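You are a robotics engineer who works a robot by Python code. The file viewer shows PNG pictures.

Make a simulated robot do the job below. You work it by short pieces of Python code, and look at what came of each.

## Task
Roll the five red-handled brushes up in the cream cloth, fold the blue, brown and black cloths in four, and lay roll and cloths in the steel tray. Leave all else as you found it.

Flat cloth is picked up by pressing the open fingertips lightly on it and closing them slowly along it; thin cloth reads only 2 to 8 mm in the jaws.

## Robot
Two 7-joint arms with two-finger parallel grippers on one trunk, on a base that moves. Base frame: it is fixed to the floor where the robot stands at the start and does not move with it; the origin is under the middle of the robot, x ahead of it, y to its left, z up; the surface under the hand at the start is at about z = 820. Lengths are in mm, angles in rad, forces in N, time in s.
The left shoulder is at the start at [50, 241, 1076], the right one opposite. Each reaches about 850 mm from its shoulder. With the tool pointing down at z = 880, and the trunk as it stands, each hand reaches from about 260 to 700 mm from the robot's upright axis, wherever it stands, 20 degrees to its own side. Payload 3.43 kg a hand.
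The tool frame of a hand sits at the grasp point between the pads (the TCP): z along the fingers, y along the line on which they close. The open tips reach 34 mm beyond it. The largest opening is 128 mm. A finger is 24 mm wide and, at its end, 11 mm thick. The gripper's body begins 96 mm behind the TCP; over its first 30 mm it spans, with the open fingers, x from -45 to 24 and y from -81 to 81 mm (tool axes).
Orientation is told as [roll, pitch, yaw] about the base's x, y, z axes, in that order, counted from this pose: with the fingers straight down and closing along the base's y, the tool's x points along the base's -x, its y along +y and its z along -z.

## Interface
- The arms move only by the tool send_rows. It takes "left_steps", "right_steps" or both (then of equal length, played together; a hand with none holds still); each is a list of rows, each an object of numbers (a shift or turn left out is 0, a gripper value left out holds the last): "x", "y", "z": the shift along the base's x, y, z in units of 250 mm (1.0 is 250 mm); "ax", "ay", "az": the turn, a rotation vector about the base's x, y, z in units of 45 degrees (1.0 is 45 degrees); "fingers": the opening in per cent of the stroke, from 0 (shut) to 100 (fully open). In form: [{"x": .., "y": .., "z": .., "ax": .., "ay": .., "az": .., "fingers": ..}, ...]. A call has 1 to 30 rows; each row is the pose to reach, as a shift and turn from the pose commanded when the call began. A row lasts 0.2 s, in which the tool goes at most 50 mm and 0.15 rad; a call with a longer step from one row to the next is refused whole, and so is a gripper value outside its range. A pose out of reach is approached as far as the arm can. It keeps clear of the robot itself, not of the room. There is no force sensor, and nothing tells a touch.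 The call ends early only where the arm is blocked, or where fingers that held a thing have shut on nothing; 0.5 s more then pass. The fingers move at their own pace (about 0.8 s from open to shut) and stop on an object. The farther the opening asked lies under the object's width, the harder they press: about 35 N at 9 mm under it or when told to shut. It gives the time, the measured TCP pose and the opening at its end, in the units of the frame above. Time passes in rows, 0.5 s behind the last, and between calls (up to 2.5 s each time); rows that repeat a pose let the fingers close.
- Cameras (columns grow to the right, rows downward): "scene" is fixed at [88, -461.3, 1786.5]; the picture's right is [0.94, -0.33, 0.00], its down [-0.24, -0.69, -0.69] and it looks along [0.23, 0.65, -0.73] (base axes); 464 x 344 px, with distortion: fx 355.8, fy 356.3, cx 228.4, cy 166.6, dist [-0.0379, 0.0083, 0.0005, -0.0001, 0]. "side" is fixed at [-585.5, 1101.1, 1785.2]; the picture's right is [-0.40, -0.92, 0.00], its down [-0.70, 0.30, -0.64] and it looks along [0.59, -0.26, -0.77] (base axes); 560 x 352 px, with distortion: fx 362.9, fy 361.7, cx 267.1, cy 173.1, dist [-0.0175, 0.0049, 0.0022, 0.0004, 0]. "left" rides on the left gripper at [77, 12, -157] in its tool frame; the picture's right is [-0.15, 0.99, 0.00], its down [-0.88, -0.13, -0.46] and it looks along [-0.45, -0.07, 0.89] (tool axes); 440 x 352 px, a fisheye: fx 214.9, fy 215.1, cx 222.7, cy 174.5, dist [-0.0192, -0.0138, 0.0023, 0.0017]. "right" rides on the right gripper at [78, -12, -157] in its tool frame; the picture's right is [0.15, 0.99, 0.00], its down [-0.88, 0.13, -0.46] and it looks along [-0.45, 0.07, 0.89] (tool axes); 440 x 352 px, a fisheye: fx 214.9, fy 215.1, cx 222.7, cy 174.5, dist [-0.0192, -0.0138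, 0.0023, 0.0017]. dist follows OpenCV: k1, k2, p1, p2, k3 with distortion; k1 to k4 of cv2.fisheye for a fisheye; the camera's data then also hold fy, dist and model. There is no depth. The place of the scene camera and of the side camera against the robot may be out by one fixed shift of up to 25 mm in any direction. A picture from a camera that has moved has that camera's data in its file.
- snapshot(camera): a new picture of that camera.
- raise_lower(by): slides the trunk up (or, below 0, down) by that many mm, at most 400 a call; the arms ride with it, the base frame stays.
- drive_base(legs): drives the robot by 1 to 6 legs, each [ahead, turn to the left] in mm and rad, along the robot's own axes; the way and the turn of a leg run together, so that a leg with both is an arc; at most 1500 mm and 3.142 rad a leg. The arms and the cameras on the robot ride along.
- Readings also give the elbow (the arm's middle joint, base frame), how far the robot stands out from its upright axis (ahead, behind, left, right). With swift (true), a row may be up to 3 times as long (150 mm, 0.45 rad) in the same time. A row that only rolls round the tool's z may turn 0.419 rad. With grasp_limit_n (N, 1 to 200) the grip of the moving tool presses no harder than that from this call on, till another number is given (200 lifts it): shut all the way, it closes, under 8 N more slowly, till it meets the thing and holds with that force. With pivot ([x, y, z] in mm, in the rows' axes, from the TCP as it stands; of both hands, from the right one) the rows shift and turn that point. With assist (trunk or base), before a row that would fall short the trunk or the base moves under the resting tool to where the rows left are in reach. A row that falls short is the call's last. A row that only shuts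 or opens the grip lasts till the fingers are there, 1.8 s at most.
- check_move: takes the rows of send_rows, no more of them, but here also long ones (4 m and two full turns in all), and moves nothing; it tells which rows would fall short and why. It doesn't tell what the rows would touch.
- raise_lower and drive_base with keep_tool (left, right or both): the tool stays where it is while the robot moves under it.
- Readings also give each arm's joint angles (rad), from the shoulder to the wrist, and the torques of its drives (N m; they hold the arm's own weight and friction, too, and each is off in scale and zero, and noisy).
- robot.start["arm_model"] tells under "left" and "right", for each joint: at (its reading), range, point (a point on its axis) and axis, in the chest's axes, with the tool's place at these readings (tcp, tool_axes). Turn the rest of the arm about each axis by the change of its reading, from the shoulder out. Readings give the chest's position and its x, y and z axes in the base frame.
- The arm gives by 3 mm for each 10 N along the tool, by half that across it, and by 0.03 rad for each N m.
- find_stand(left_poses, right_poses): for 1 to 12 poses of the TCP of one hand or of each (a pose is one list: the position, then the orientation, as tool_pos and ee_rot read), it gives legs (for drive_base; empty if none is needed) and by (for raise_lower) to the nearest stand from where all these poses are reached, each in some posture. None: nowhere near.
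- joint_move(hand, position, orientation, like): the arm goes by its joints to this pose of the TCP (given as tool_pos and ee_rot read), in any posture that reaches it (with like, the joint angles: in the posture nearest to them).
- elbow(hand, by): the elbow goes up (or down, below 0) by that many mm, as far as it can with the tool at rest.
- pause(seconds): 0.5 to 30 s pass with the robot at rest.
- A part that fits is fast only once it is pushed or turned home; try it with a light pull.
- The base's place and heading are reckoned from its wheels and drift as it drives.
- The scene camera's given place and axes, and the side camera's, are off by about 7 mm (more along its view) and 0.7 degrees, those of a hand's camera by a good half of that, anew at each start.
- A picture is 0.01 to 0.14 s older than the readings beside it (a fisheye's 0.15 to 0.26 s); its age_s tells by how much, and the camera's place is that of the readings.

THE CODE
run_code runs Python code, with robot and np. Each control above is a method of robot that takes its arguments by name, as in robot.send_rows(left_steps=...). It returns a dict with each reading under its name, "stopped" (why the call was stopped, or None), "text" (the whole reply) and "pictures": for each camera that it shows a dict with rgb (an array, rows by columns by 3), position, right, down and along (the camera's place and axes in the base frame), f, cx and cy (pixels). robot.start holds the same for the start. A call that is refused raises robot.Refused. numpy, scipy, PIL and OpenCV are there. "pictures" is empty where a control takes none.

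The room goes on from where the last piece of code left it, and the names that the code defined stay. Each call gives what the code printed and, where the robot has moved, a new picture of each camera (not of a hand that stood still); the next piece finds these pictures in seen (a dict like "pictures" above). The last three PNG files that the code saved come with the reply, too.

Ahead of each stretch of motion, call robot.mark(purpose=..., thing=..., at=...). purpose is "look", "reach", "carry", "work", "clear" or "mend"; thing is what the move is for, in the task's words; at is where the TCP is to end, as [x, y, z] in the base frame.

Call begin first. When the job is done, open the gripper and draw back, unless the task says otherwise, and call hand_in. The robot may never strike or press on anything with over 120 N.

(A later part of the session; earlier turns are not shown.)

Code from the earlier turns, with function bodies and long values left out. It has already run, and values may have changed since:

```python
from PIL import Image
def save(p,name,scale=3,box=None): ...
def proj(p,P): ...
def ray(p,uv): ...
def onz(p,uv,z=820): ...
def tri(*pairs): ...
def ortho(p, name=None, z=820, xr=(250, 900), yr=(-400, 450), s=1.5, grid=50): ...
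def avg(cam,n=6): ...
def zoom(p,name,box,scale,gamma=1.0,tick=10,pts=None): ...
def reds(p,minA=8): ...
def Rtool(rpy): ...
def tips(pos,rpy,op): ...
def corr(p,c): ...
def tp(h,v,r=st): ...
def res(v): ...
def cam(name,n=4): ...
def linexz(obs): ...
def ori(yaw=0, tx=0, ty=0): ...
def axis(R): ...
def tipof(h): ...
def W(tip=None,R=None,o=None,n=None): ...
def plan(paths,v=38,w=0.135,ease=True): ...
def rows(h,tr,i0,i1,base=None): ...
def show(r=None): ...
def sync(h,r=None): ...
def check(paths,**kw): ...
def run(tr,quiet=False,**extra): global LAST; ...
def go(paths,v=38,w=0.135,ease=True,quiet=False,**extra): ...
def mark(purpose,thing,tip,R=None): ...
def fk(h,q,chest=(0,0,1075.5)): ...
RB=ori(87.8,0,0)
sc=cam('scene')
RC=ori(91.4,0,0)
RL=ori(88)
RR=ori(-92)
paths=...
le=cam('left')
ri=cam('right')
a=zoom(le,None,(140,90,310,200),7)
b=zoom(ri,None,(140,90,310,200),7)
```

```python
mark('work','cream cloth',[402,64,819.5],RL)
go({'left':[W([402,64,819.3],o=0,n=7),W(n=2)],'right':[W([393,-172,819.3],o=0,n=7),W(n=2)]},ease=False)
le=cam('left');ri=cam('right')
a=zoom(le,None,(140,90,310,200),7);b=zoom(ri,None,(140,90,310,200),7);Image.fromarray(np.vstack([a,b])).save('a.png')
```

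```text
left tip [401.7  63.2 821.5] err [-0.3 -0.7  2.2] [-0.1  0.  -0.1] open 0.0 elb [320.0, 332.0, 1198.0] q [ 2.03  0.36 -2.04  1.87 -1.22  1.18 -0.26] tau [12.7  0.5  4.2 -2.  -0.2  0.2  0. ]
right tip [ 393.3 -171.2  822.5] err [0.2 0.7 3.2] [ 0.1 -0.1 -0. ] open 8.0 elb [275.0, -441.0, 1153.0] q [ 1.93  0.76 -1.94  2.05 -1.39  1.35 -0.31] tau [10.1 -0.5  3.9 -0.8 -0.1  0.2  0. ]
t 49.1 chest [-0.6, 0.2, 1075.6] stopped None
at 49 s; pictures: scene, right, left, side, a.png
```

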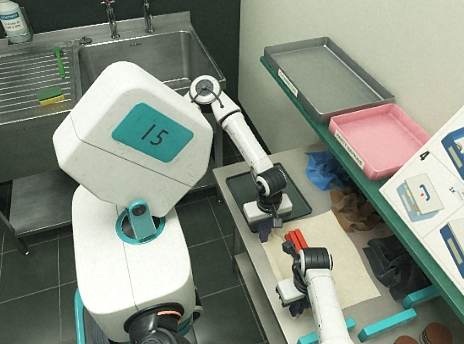

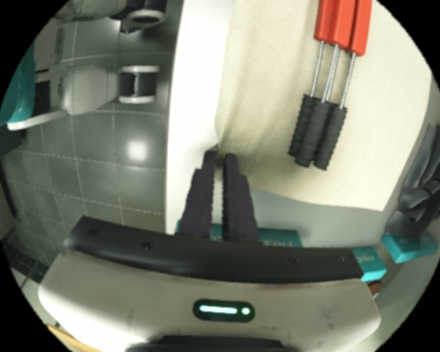

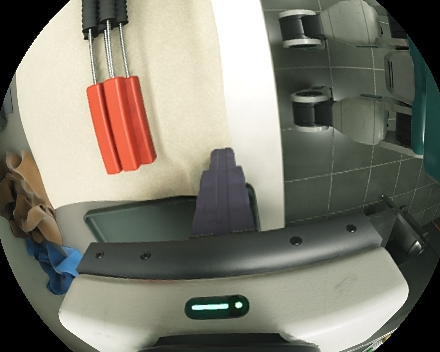

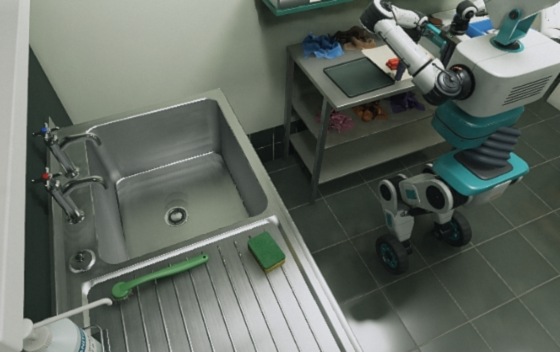

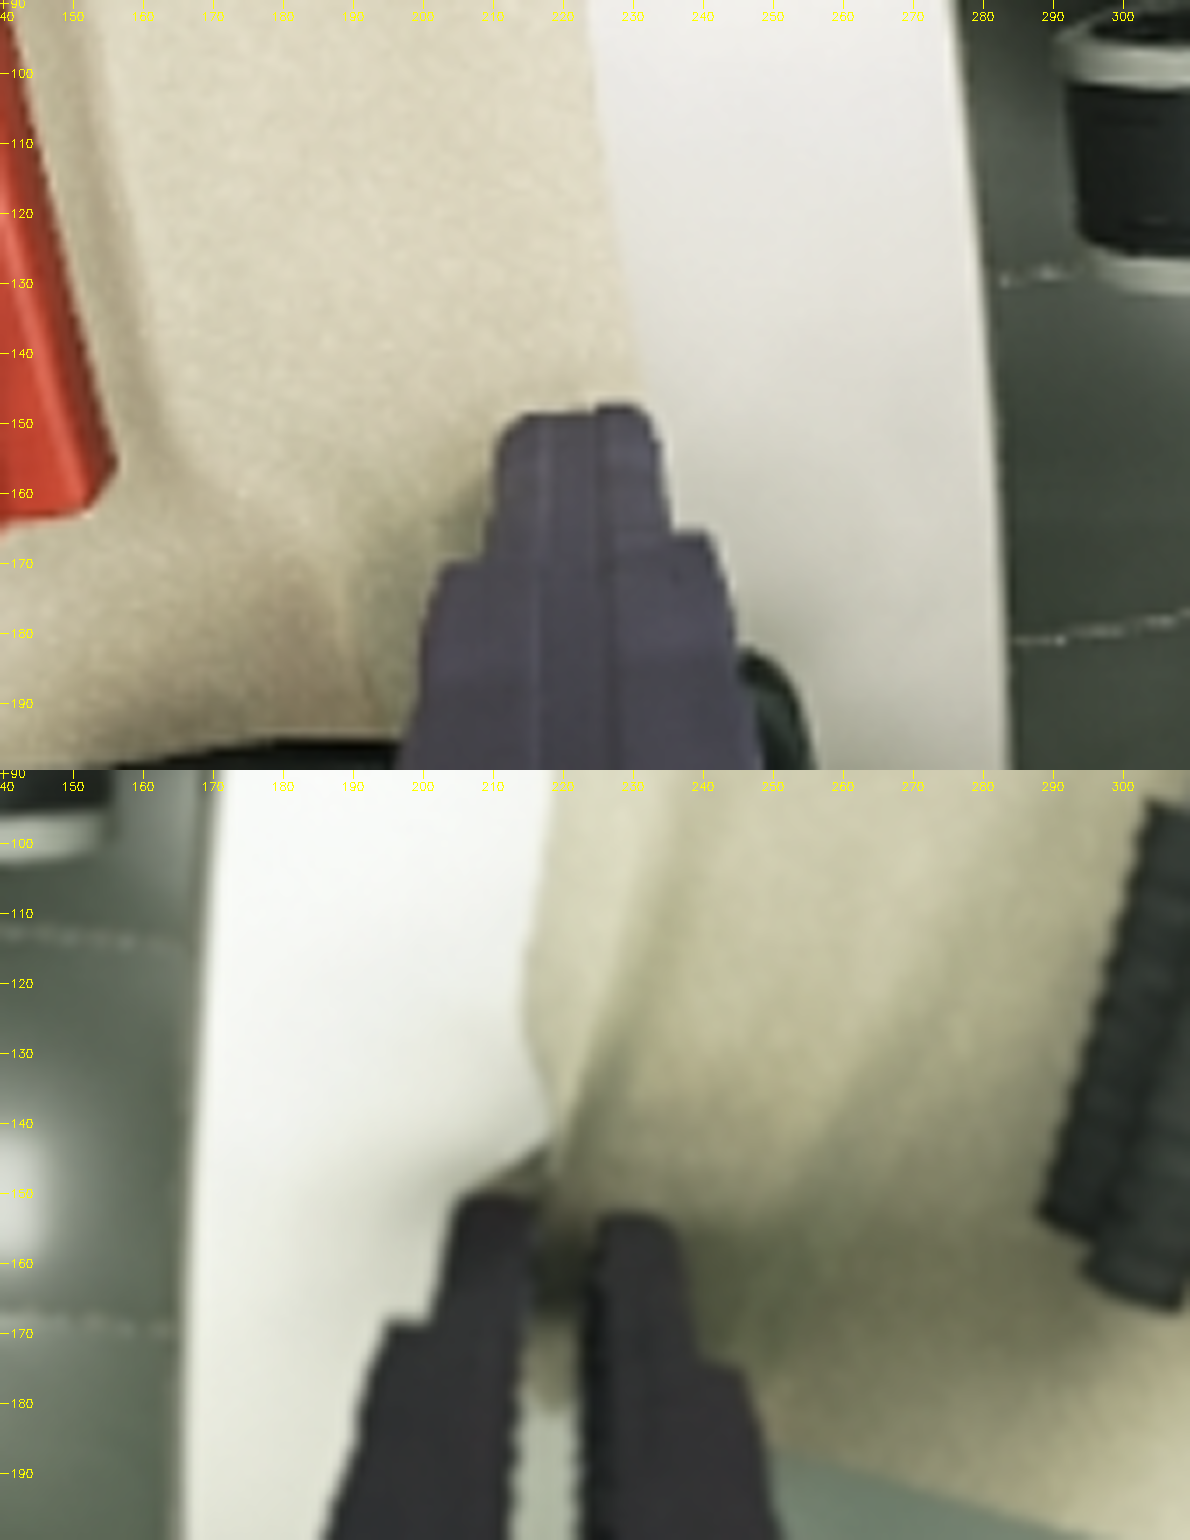

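```python
sc=cam('scene');si=cam('side')
a=ortho(le,None,z=821,xr=(330,680),yr=(-220,130),s=2.2,grid=50);b=ortho(ri,None,z=821,xr=(330,680),yr=(-220,130),s=2.2,grid=50)
Image.fromarray(np.hstack([a,b])).save('a.png')
zoom(le,'b.png',(20,0,300,240),4.5);zoom(sc,'c.png',(230,190,390,330),7);
```

```text
at 49 s; pictures: a.png, b.png, c.png
```

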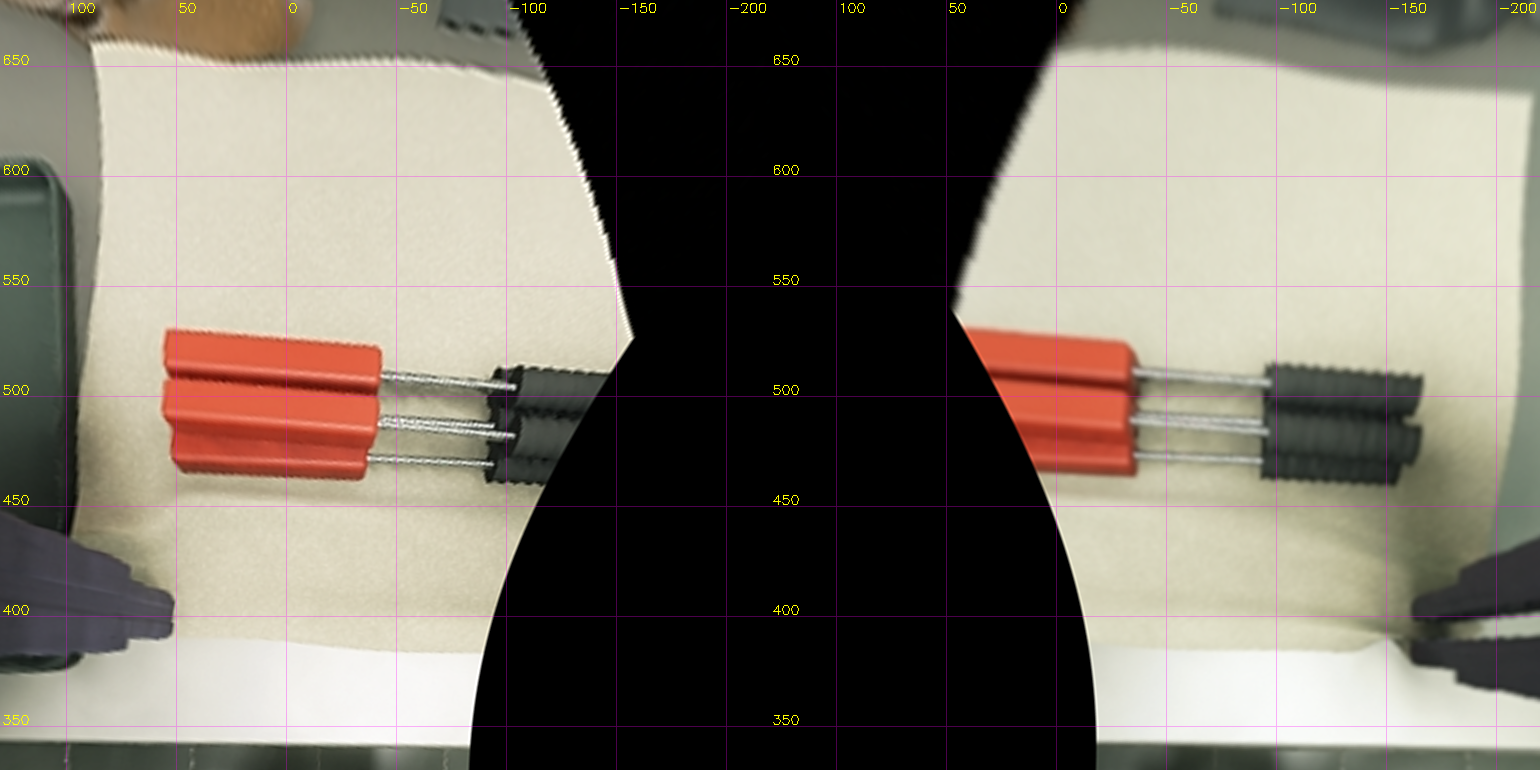

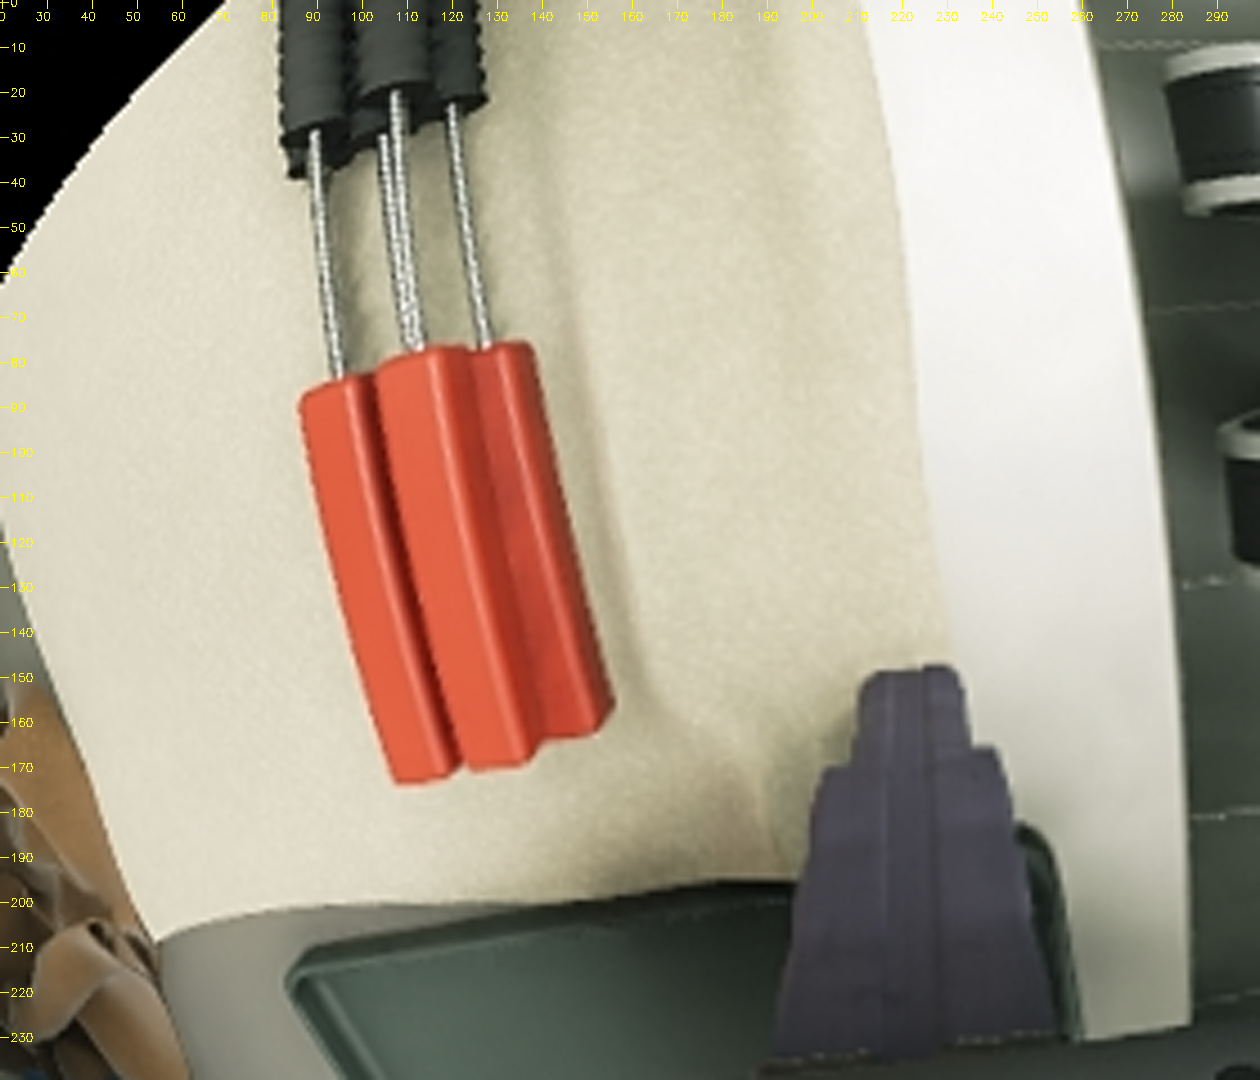

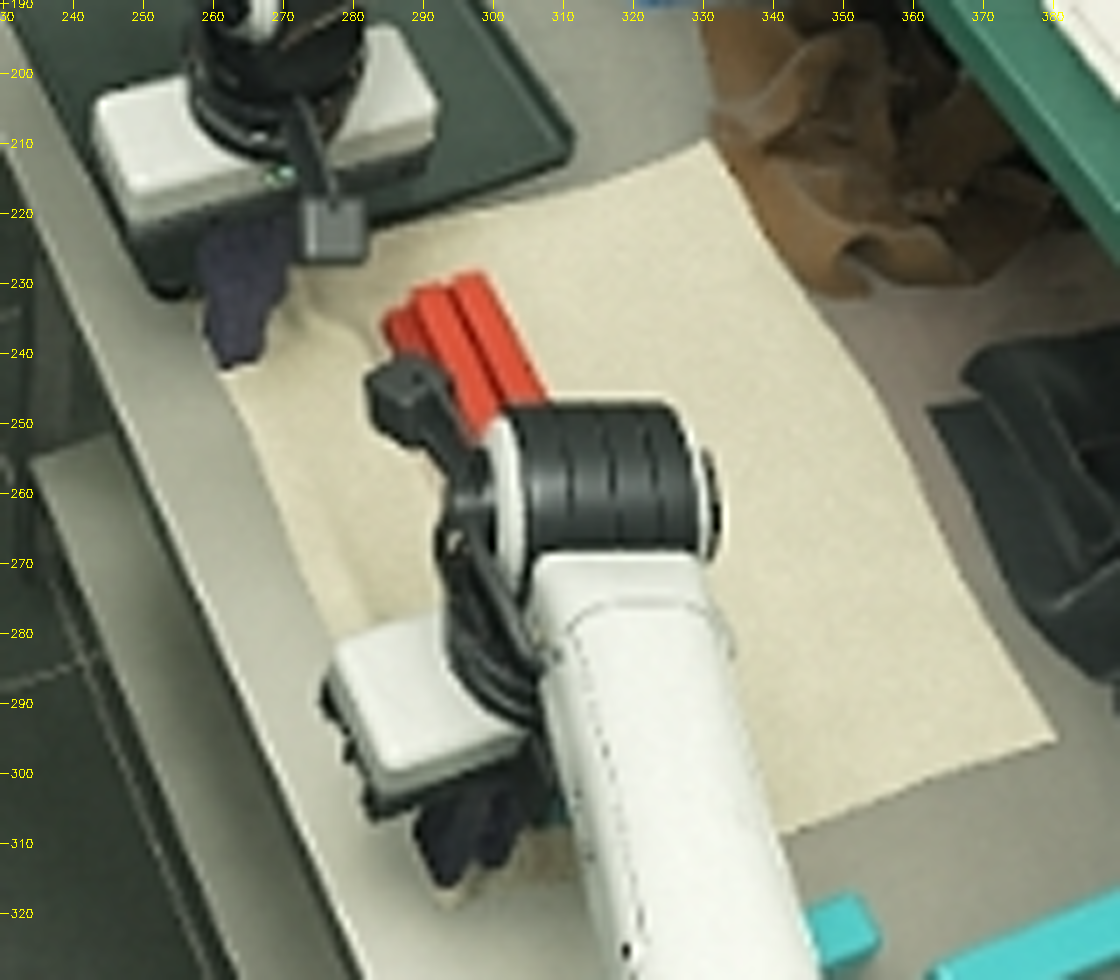

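```python
mark('mend','cream cloth',[413,62,819.3],RL)
go({'left':[W([406,63,834],o=10,n=2),W([420,62,836],o=46,n=3),W([420,62,819],n=3),W(n=1),W([413,62,819.3],o=0,n=9),W(n=2)]},ease=False)
le=cam('left');zoom(le,'b.png',(100,60,300,220),6);
```

```text
left tip [413.3  61.5 821.5] err [ 0.2 -0.4  2.2] [-0.1 -0.1  0. ] open 1.9 elb [323.0, 328.0, 1196.9] q [ 2.02  0.34 -2.05  1.82 -1.21  1.18 -0.3 ] tau [12.6  0.6  4.6 -1.6  0.3  0.1  0.1]
right tip [ 393.3 -171.3  822.7] err [0.2 0.6 3.4] [ 0.1 -0.2 -0. ] open 7.9 elb [275.0, -441.9, 1153.0] q [ 1.93  0.76 -1.94  2.05 -1.39  1.35 -0.31] tau [ 9.5 -0.9  3.8 -1.  -0.   0.1  0. ]
t 64.3 chest [-0.5, 0.2, 1076.4] stopped None
at 64 s; pictures: scene, left, side, b.png
```

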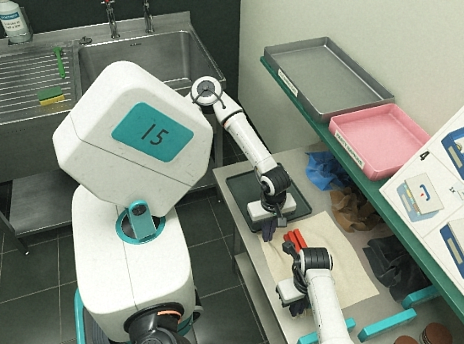

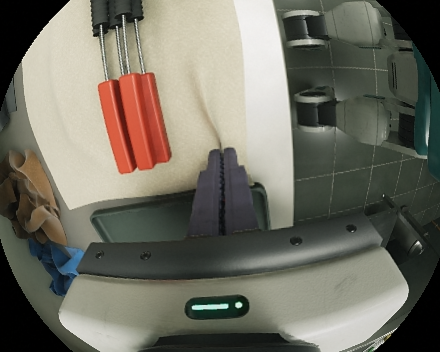

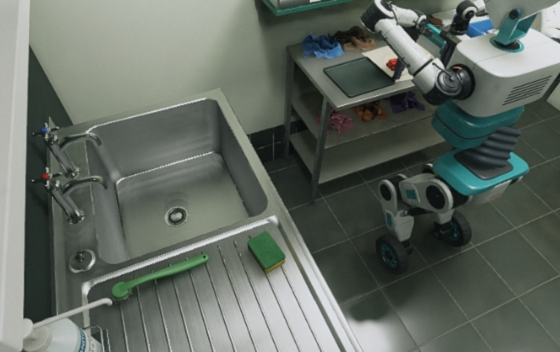

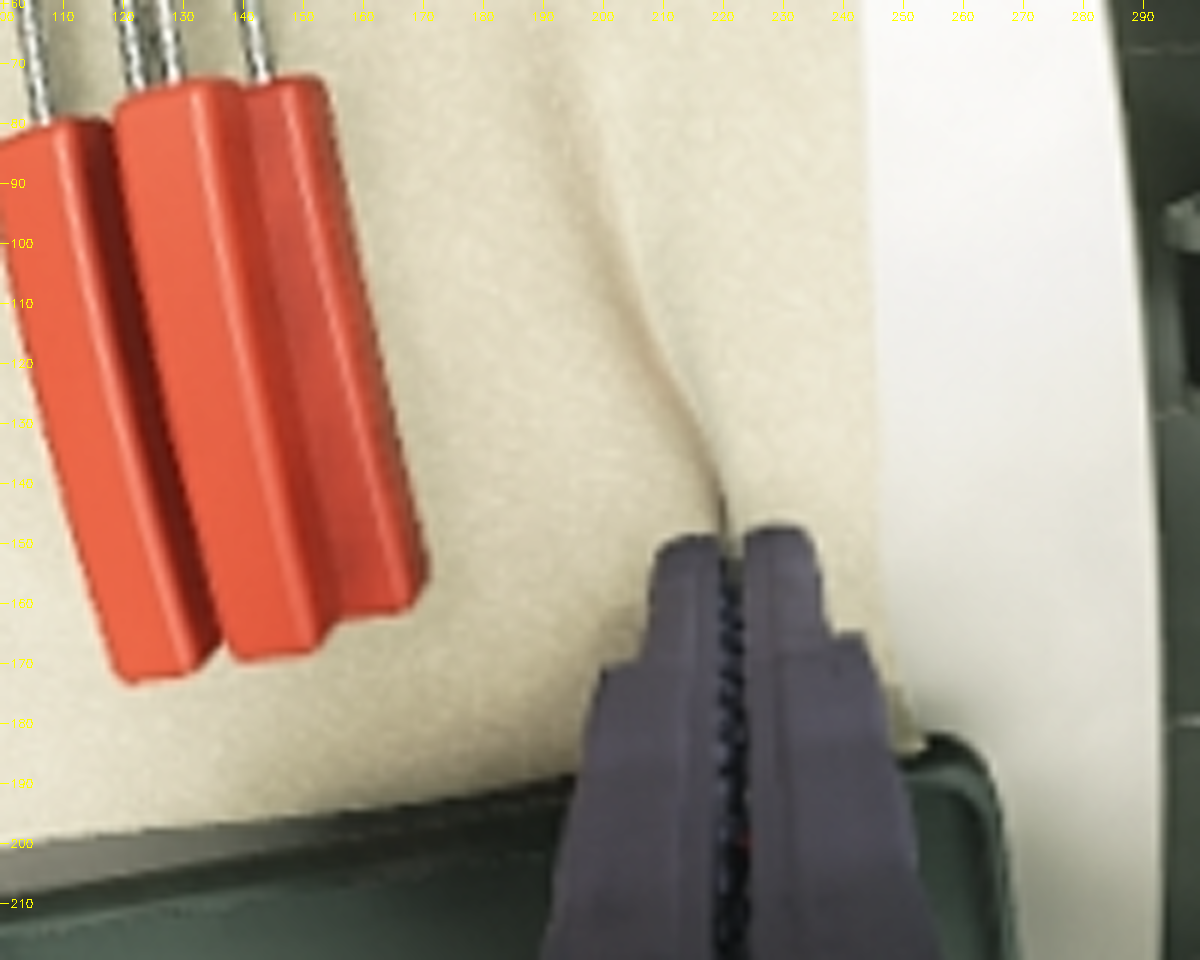

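```python
RL2=ori(88,0,4);RR2=ori(-92,0,4)
mark('work','cream cloth',[496,61,859],RL2)
go({'left':[W([420,62,845],n=3),W([445,61,868],n=3),W([475,61,870],n=3),W([496,61,859],RL2,n=3)],
    'right':[W([402,-172,848],n=3),W([432,-172,876],n=3),W([468,-171,877],n=3),W([496,-171,858],RR2,n=3)]})
le=cam('left');ri=cam('right');sc=cam('scene')
zoom(le,'a.png',(100,0,340,220),5);zoom(ri,'b.png',(100,0,340,220),5);zoom(sc,'c.png',(230,190,390,330),7);
```

```text
left tip [495.9  60.4 859.2] err [-0.2 -0.5  0.2] [-0.1 -0.1 -0.1] open 1.9 elb [336.0, 297.0, 1183.0] q [ 1.96  0.24 -1.99  1.35 -1.07  1.4  -0.63] tau [17.2  1.3  5.3 -2.6 -0.1  0.   0.1]
right tip [ 495.7 -171.2  857.8] err [-0.4 -0.2 -0.2] [-0.  -0.1 -0.1] open 2.0 elb [310.0, -390.0, 1156.0] q [ 1.89  0.56 -1.89  1.51 -1.24  1.5  -0.65] tau [15.4 -0.4  6.2 -1.6 -0.   0.1  0. ]
t 67.2 chest [-0.1, 0.0, 1075.7] stopped None
at 67 s; pictures: scene, right, left, side, a.png, b.png, c.png
```

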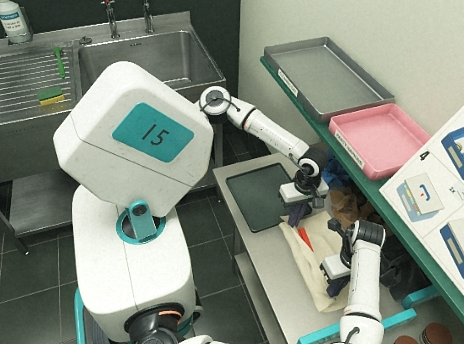

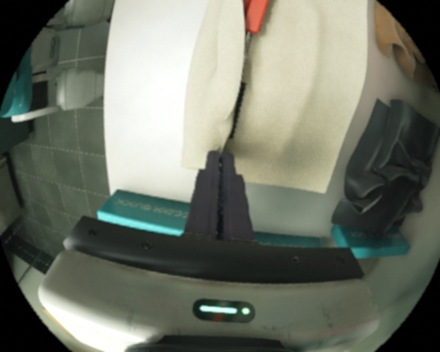

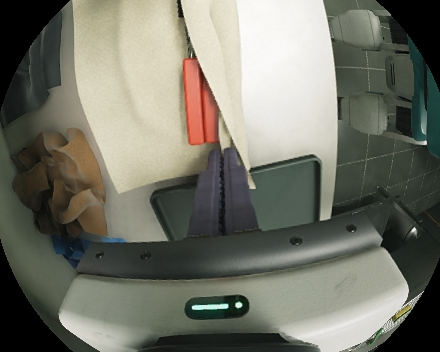

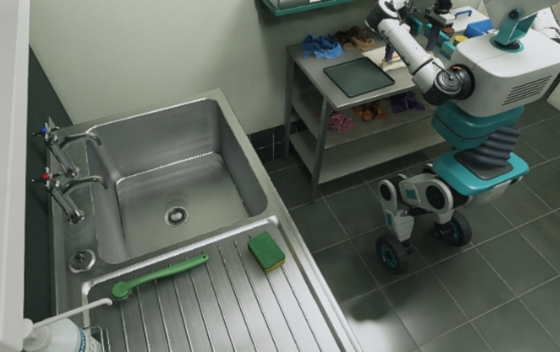

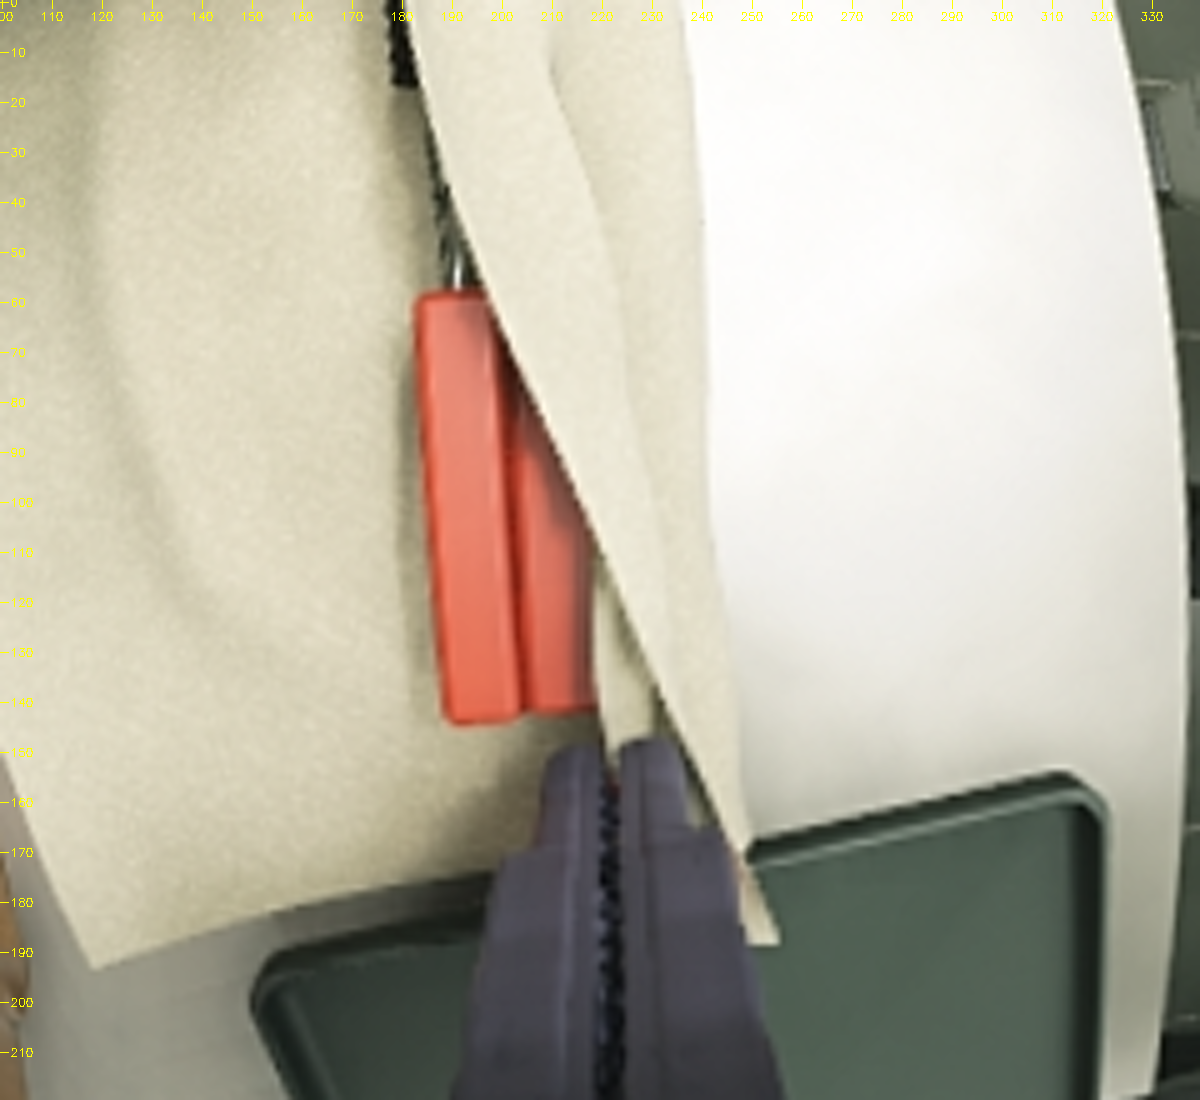

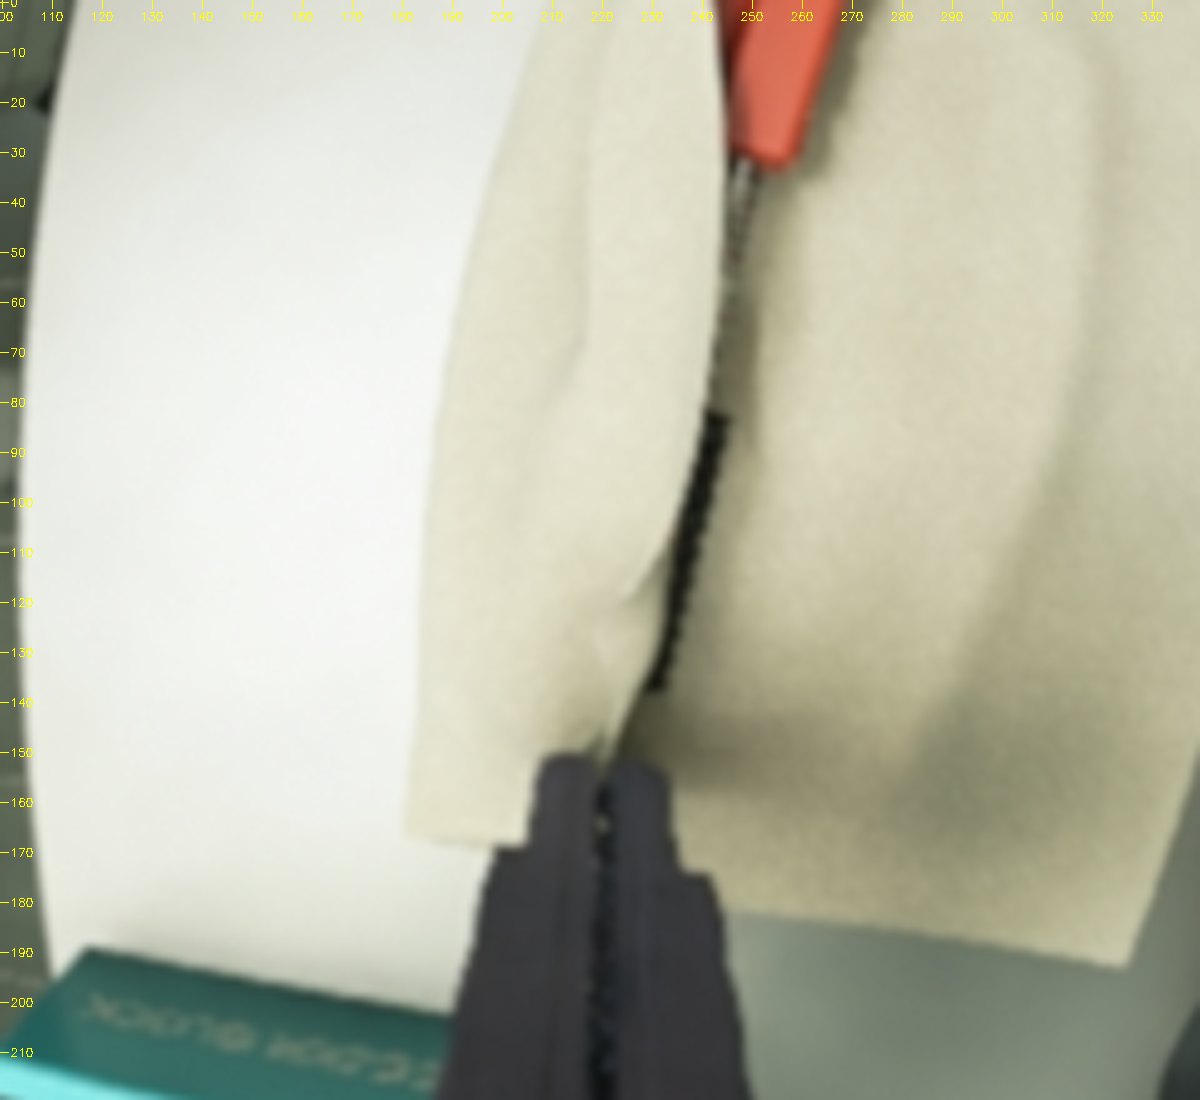

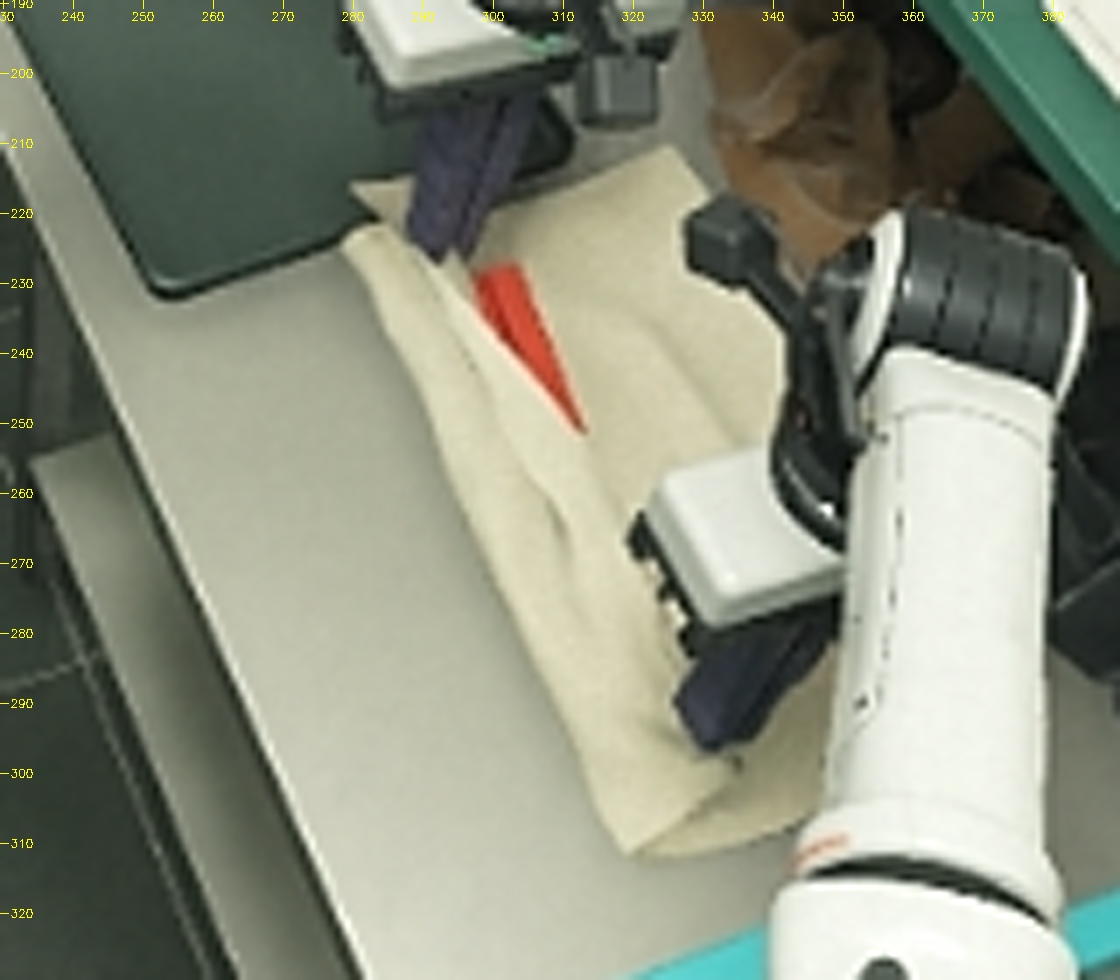

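```python
a=ortho(le,None,z=821,xr=(400,700),yr=(-230,130),s=2.2,grid=50);b=ortho(ri,None,z=821,xr=(400,700),yr=(-230,130),s=2.2,grid=50)
Image.fromarray(np.hstack([a,b])).save('a.png')
print('handle top far inner',tri((le,(183,58)),(ri,(257.5,32)),(sc,(313.5,251))))
print('handle top far butt',tri((le,(188.5,144)),(sc,(304,227.8))))
print('left flap corner',tri((le,(255.5,188)),(sc,(279.5,215.7))))
print('far left',tri((le,(118,193)),(sc,(325,210.3))))
print('back fold right',tri((ri,(181,167)),(sc,(319.5,311.5))),'left',tri((le,(249,170)),(sc,(278.5,224))))
si=cam('side');zoom(si,'b.png',(330,0,450,110),9);
```

```text
handle top far inner (array([513.5, -42.5, 851.3]), [1.4, 0.9, 0.6])
handle top far butt (array([526. ,  39.3, 851.3]), [1.1, 1.1])
left flap corner (array([468.7,  94.9, 867.3]), [0.5, 0.5])
far left (array([639.7,  91.7, 820.6]), [0.4, 0.4])
back fold right (array([ 450.9, -197.2,  827. ]), [0.4, 0.4]) left (array([468.2,  92.1, 828. ]), [0.6, 0.6])
at 67 s; pictures: a.png, b.png
```

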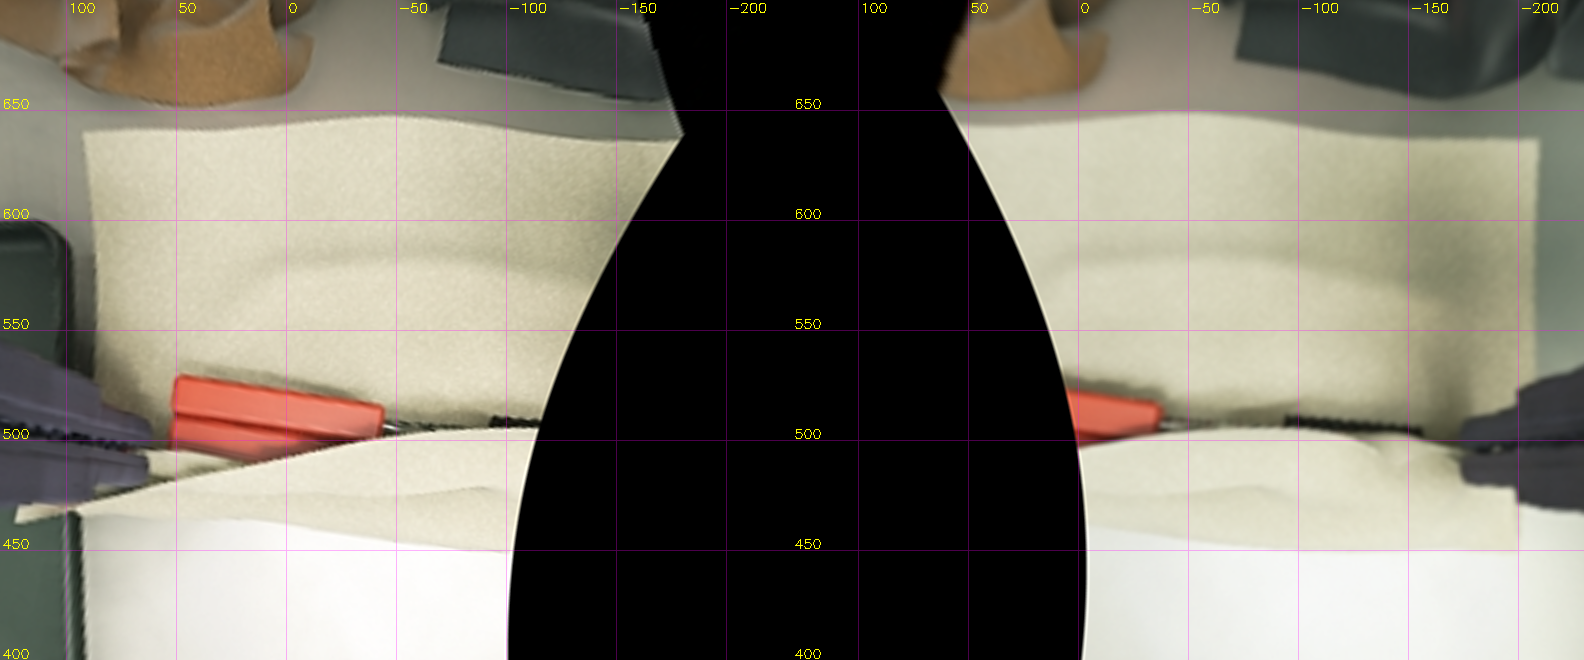

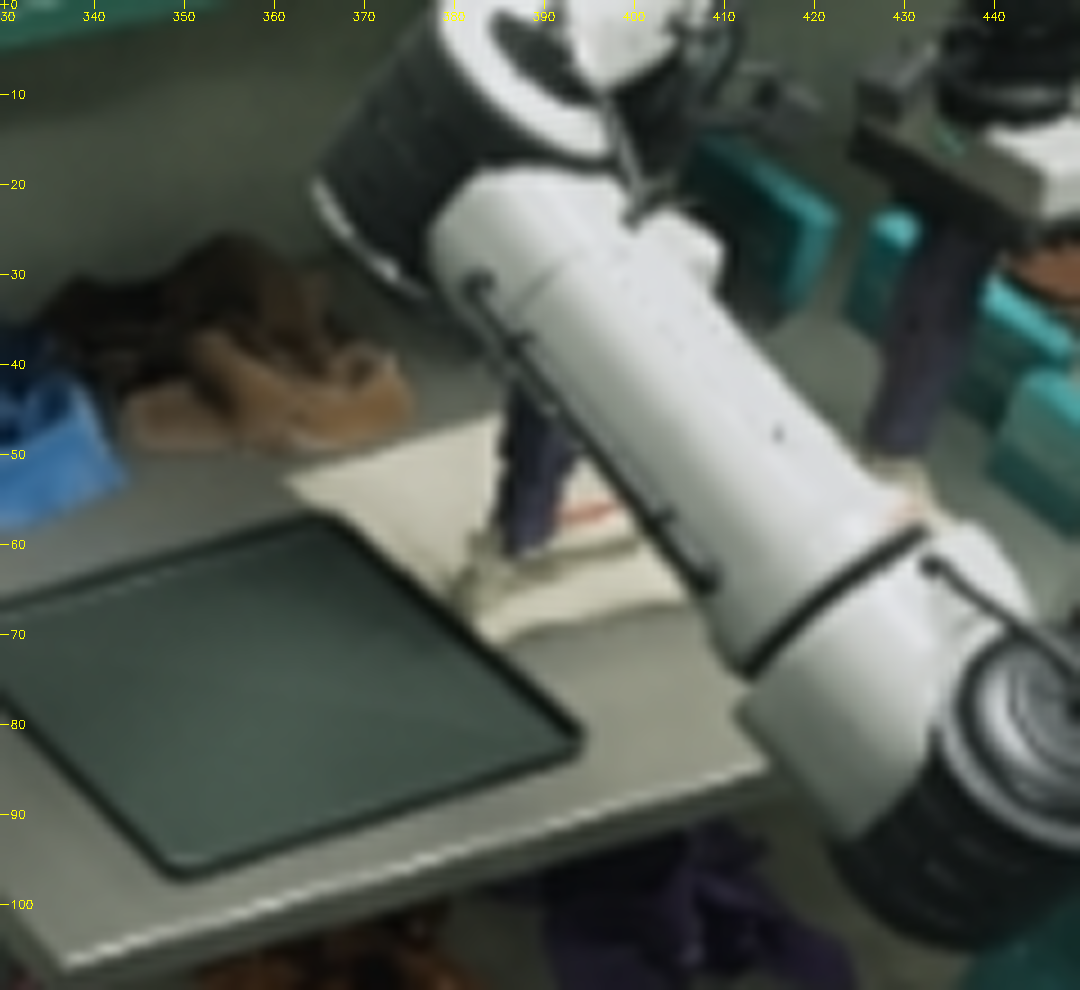

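```python
mark('clear','cream cloth',[505,66,905],RL)
go({'left':[W([511,61,859],RL,o=28,n=4),W([511,63,885],n=3),W([505,66,905],n=2)],
    'right':[W([508,-171,852],RR,o=28,n=4),W([510,-173,882],n=3),W([505,-176,905],n=2)]})
le=cam('left');ri=cam('right');sc=cam('scene')
zoom(le,'a.png',(100,0,340,220),5);zoom(ri,'b.png',(100,0,340,220),5);zoom(sc,'c.png',(230,190,390,330),7);
```

```text
left tip [504.8  65.7 905.2] err [-0.1 -0.2  0.2] [-0.2  0.2  0. ] open 27.8 elb [325.0, 305.0, 1205.0] q [ 2.04  0.27 -1.95  1.37 -1.08  1.44 -0.62] tau [16.2  0.2  5.5 -3.2  0.1  0.1  0. ]
right tip [ 504.5 -175.8  905.2] err [-0.3  0.3  0.2] [-0.1  0.3 -0. ] open 28.0 elb [301.0, -395.0, 1175.0] q [ 1.97  0.58 -1.84  1.51 -1.24  1.55 -0.65] tau [14.9 -1.1  6.3 -2.3  0.1  0.1  0. ]
t 69.6 chest [0.0, 0.0, 1075.7] stopped None
at 70 s; pictures: scene, right, left, side, a.png, b.png, c.png
```

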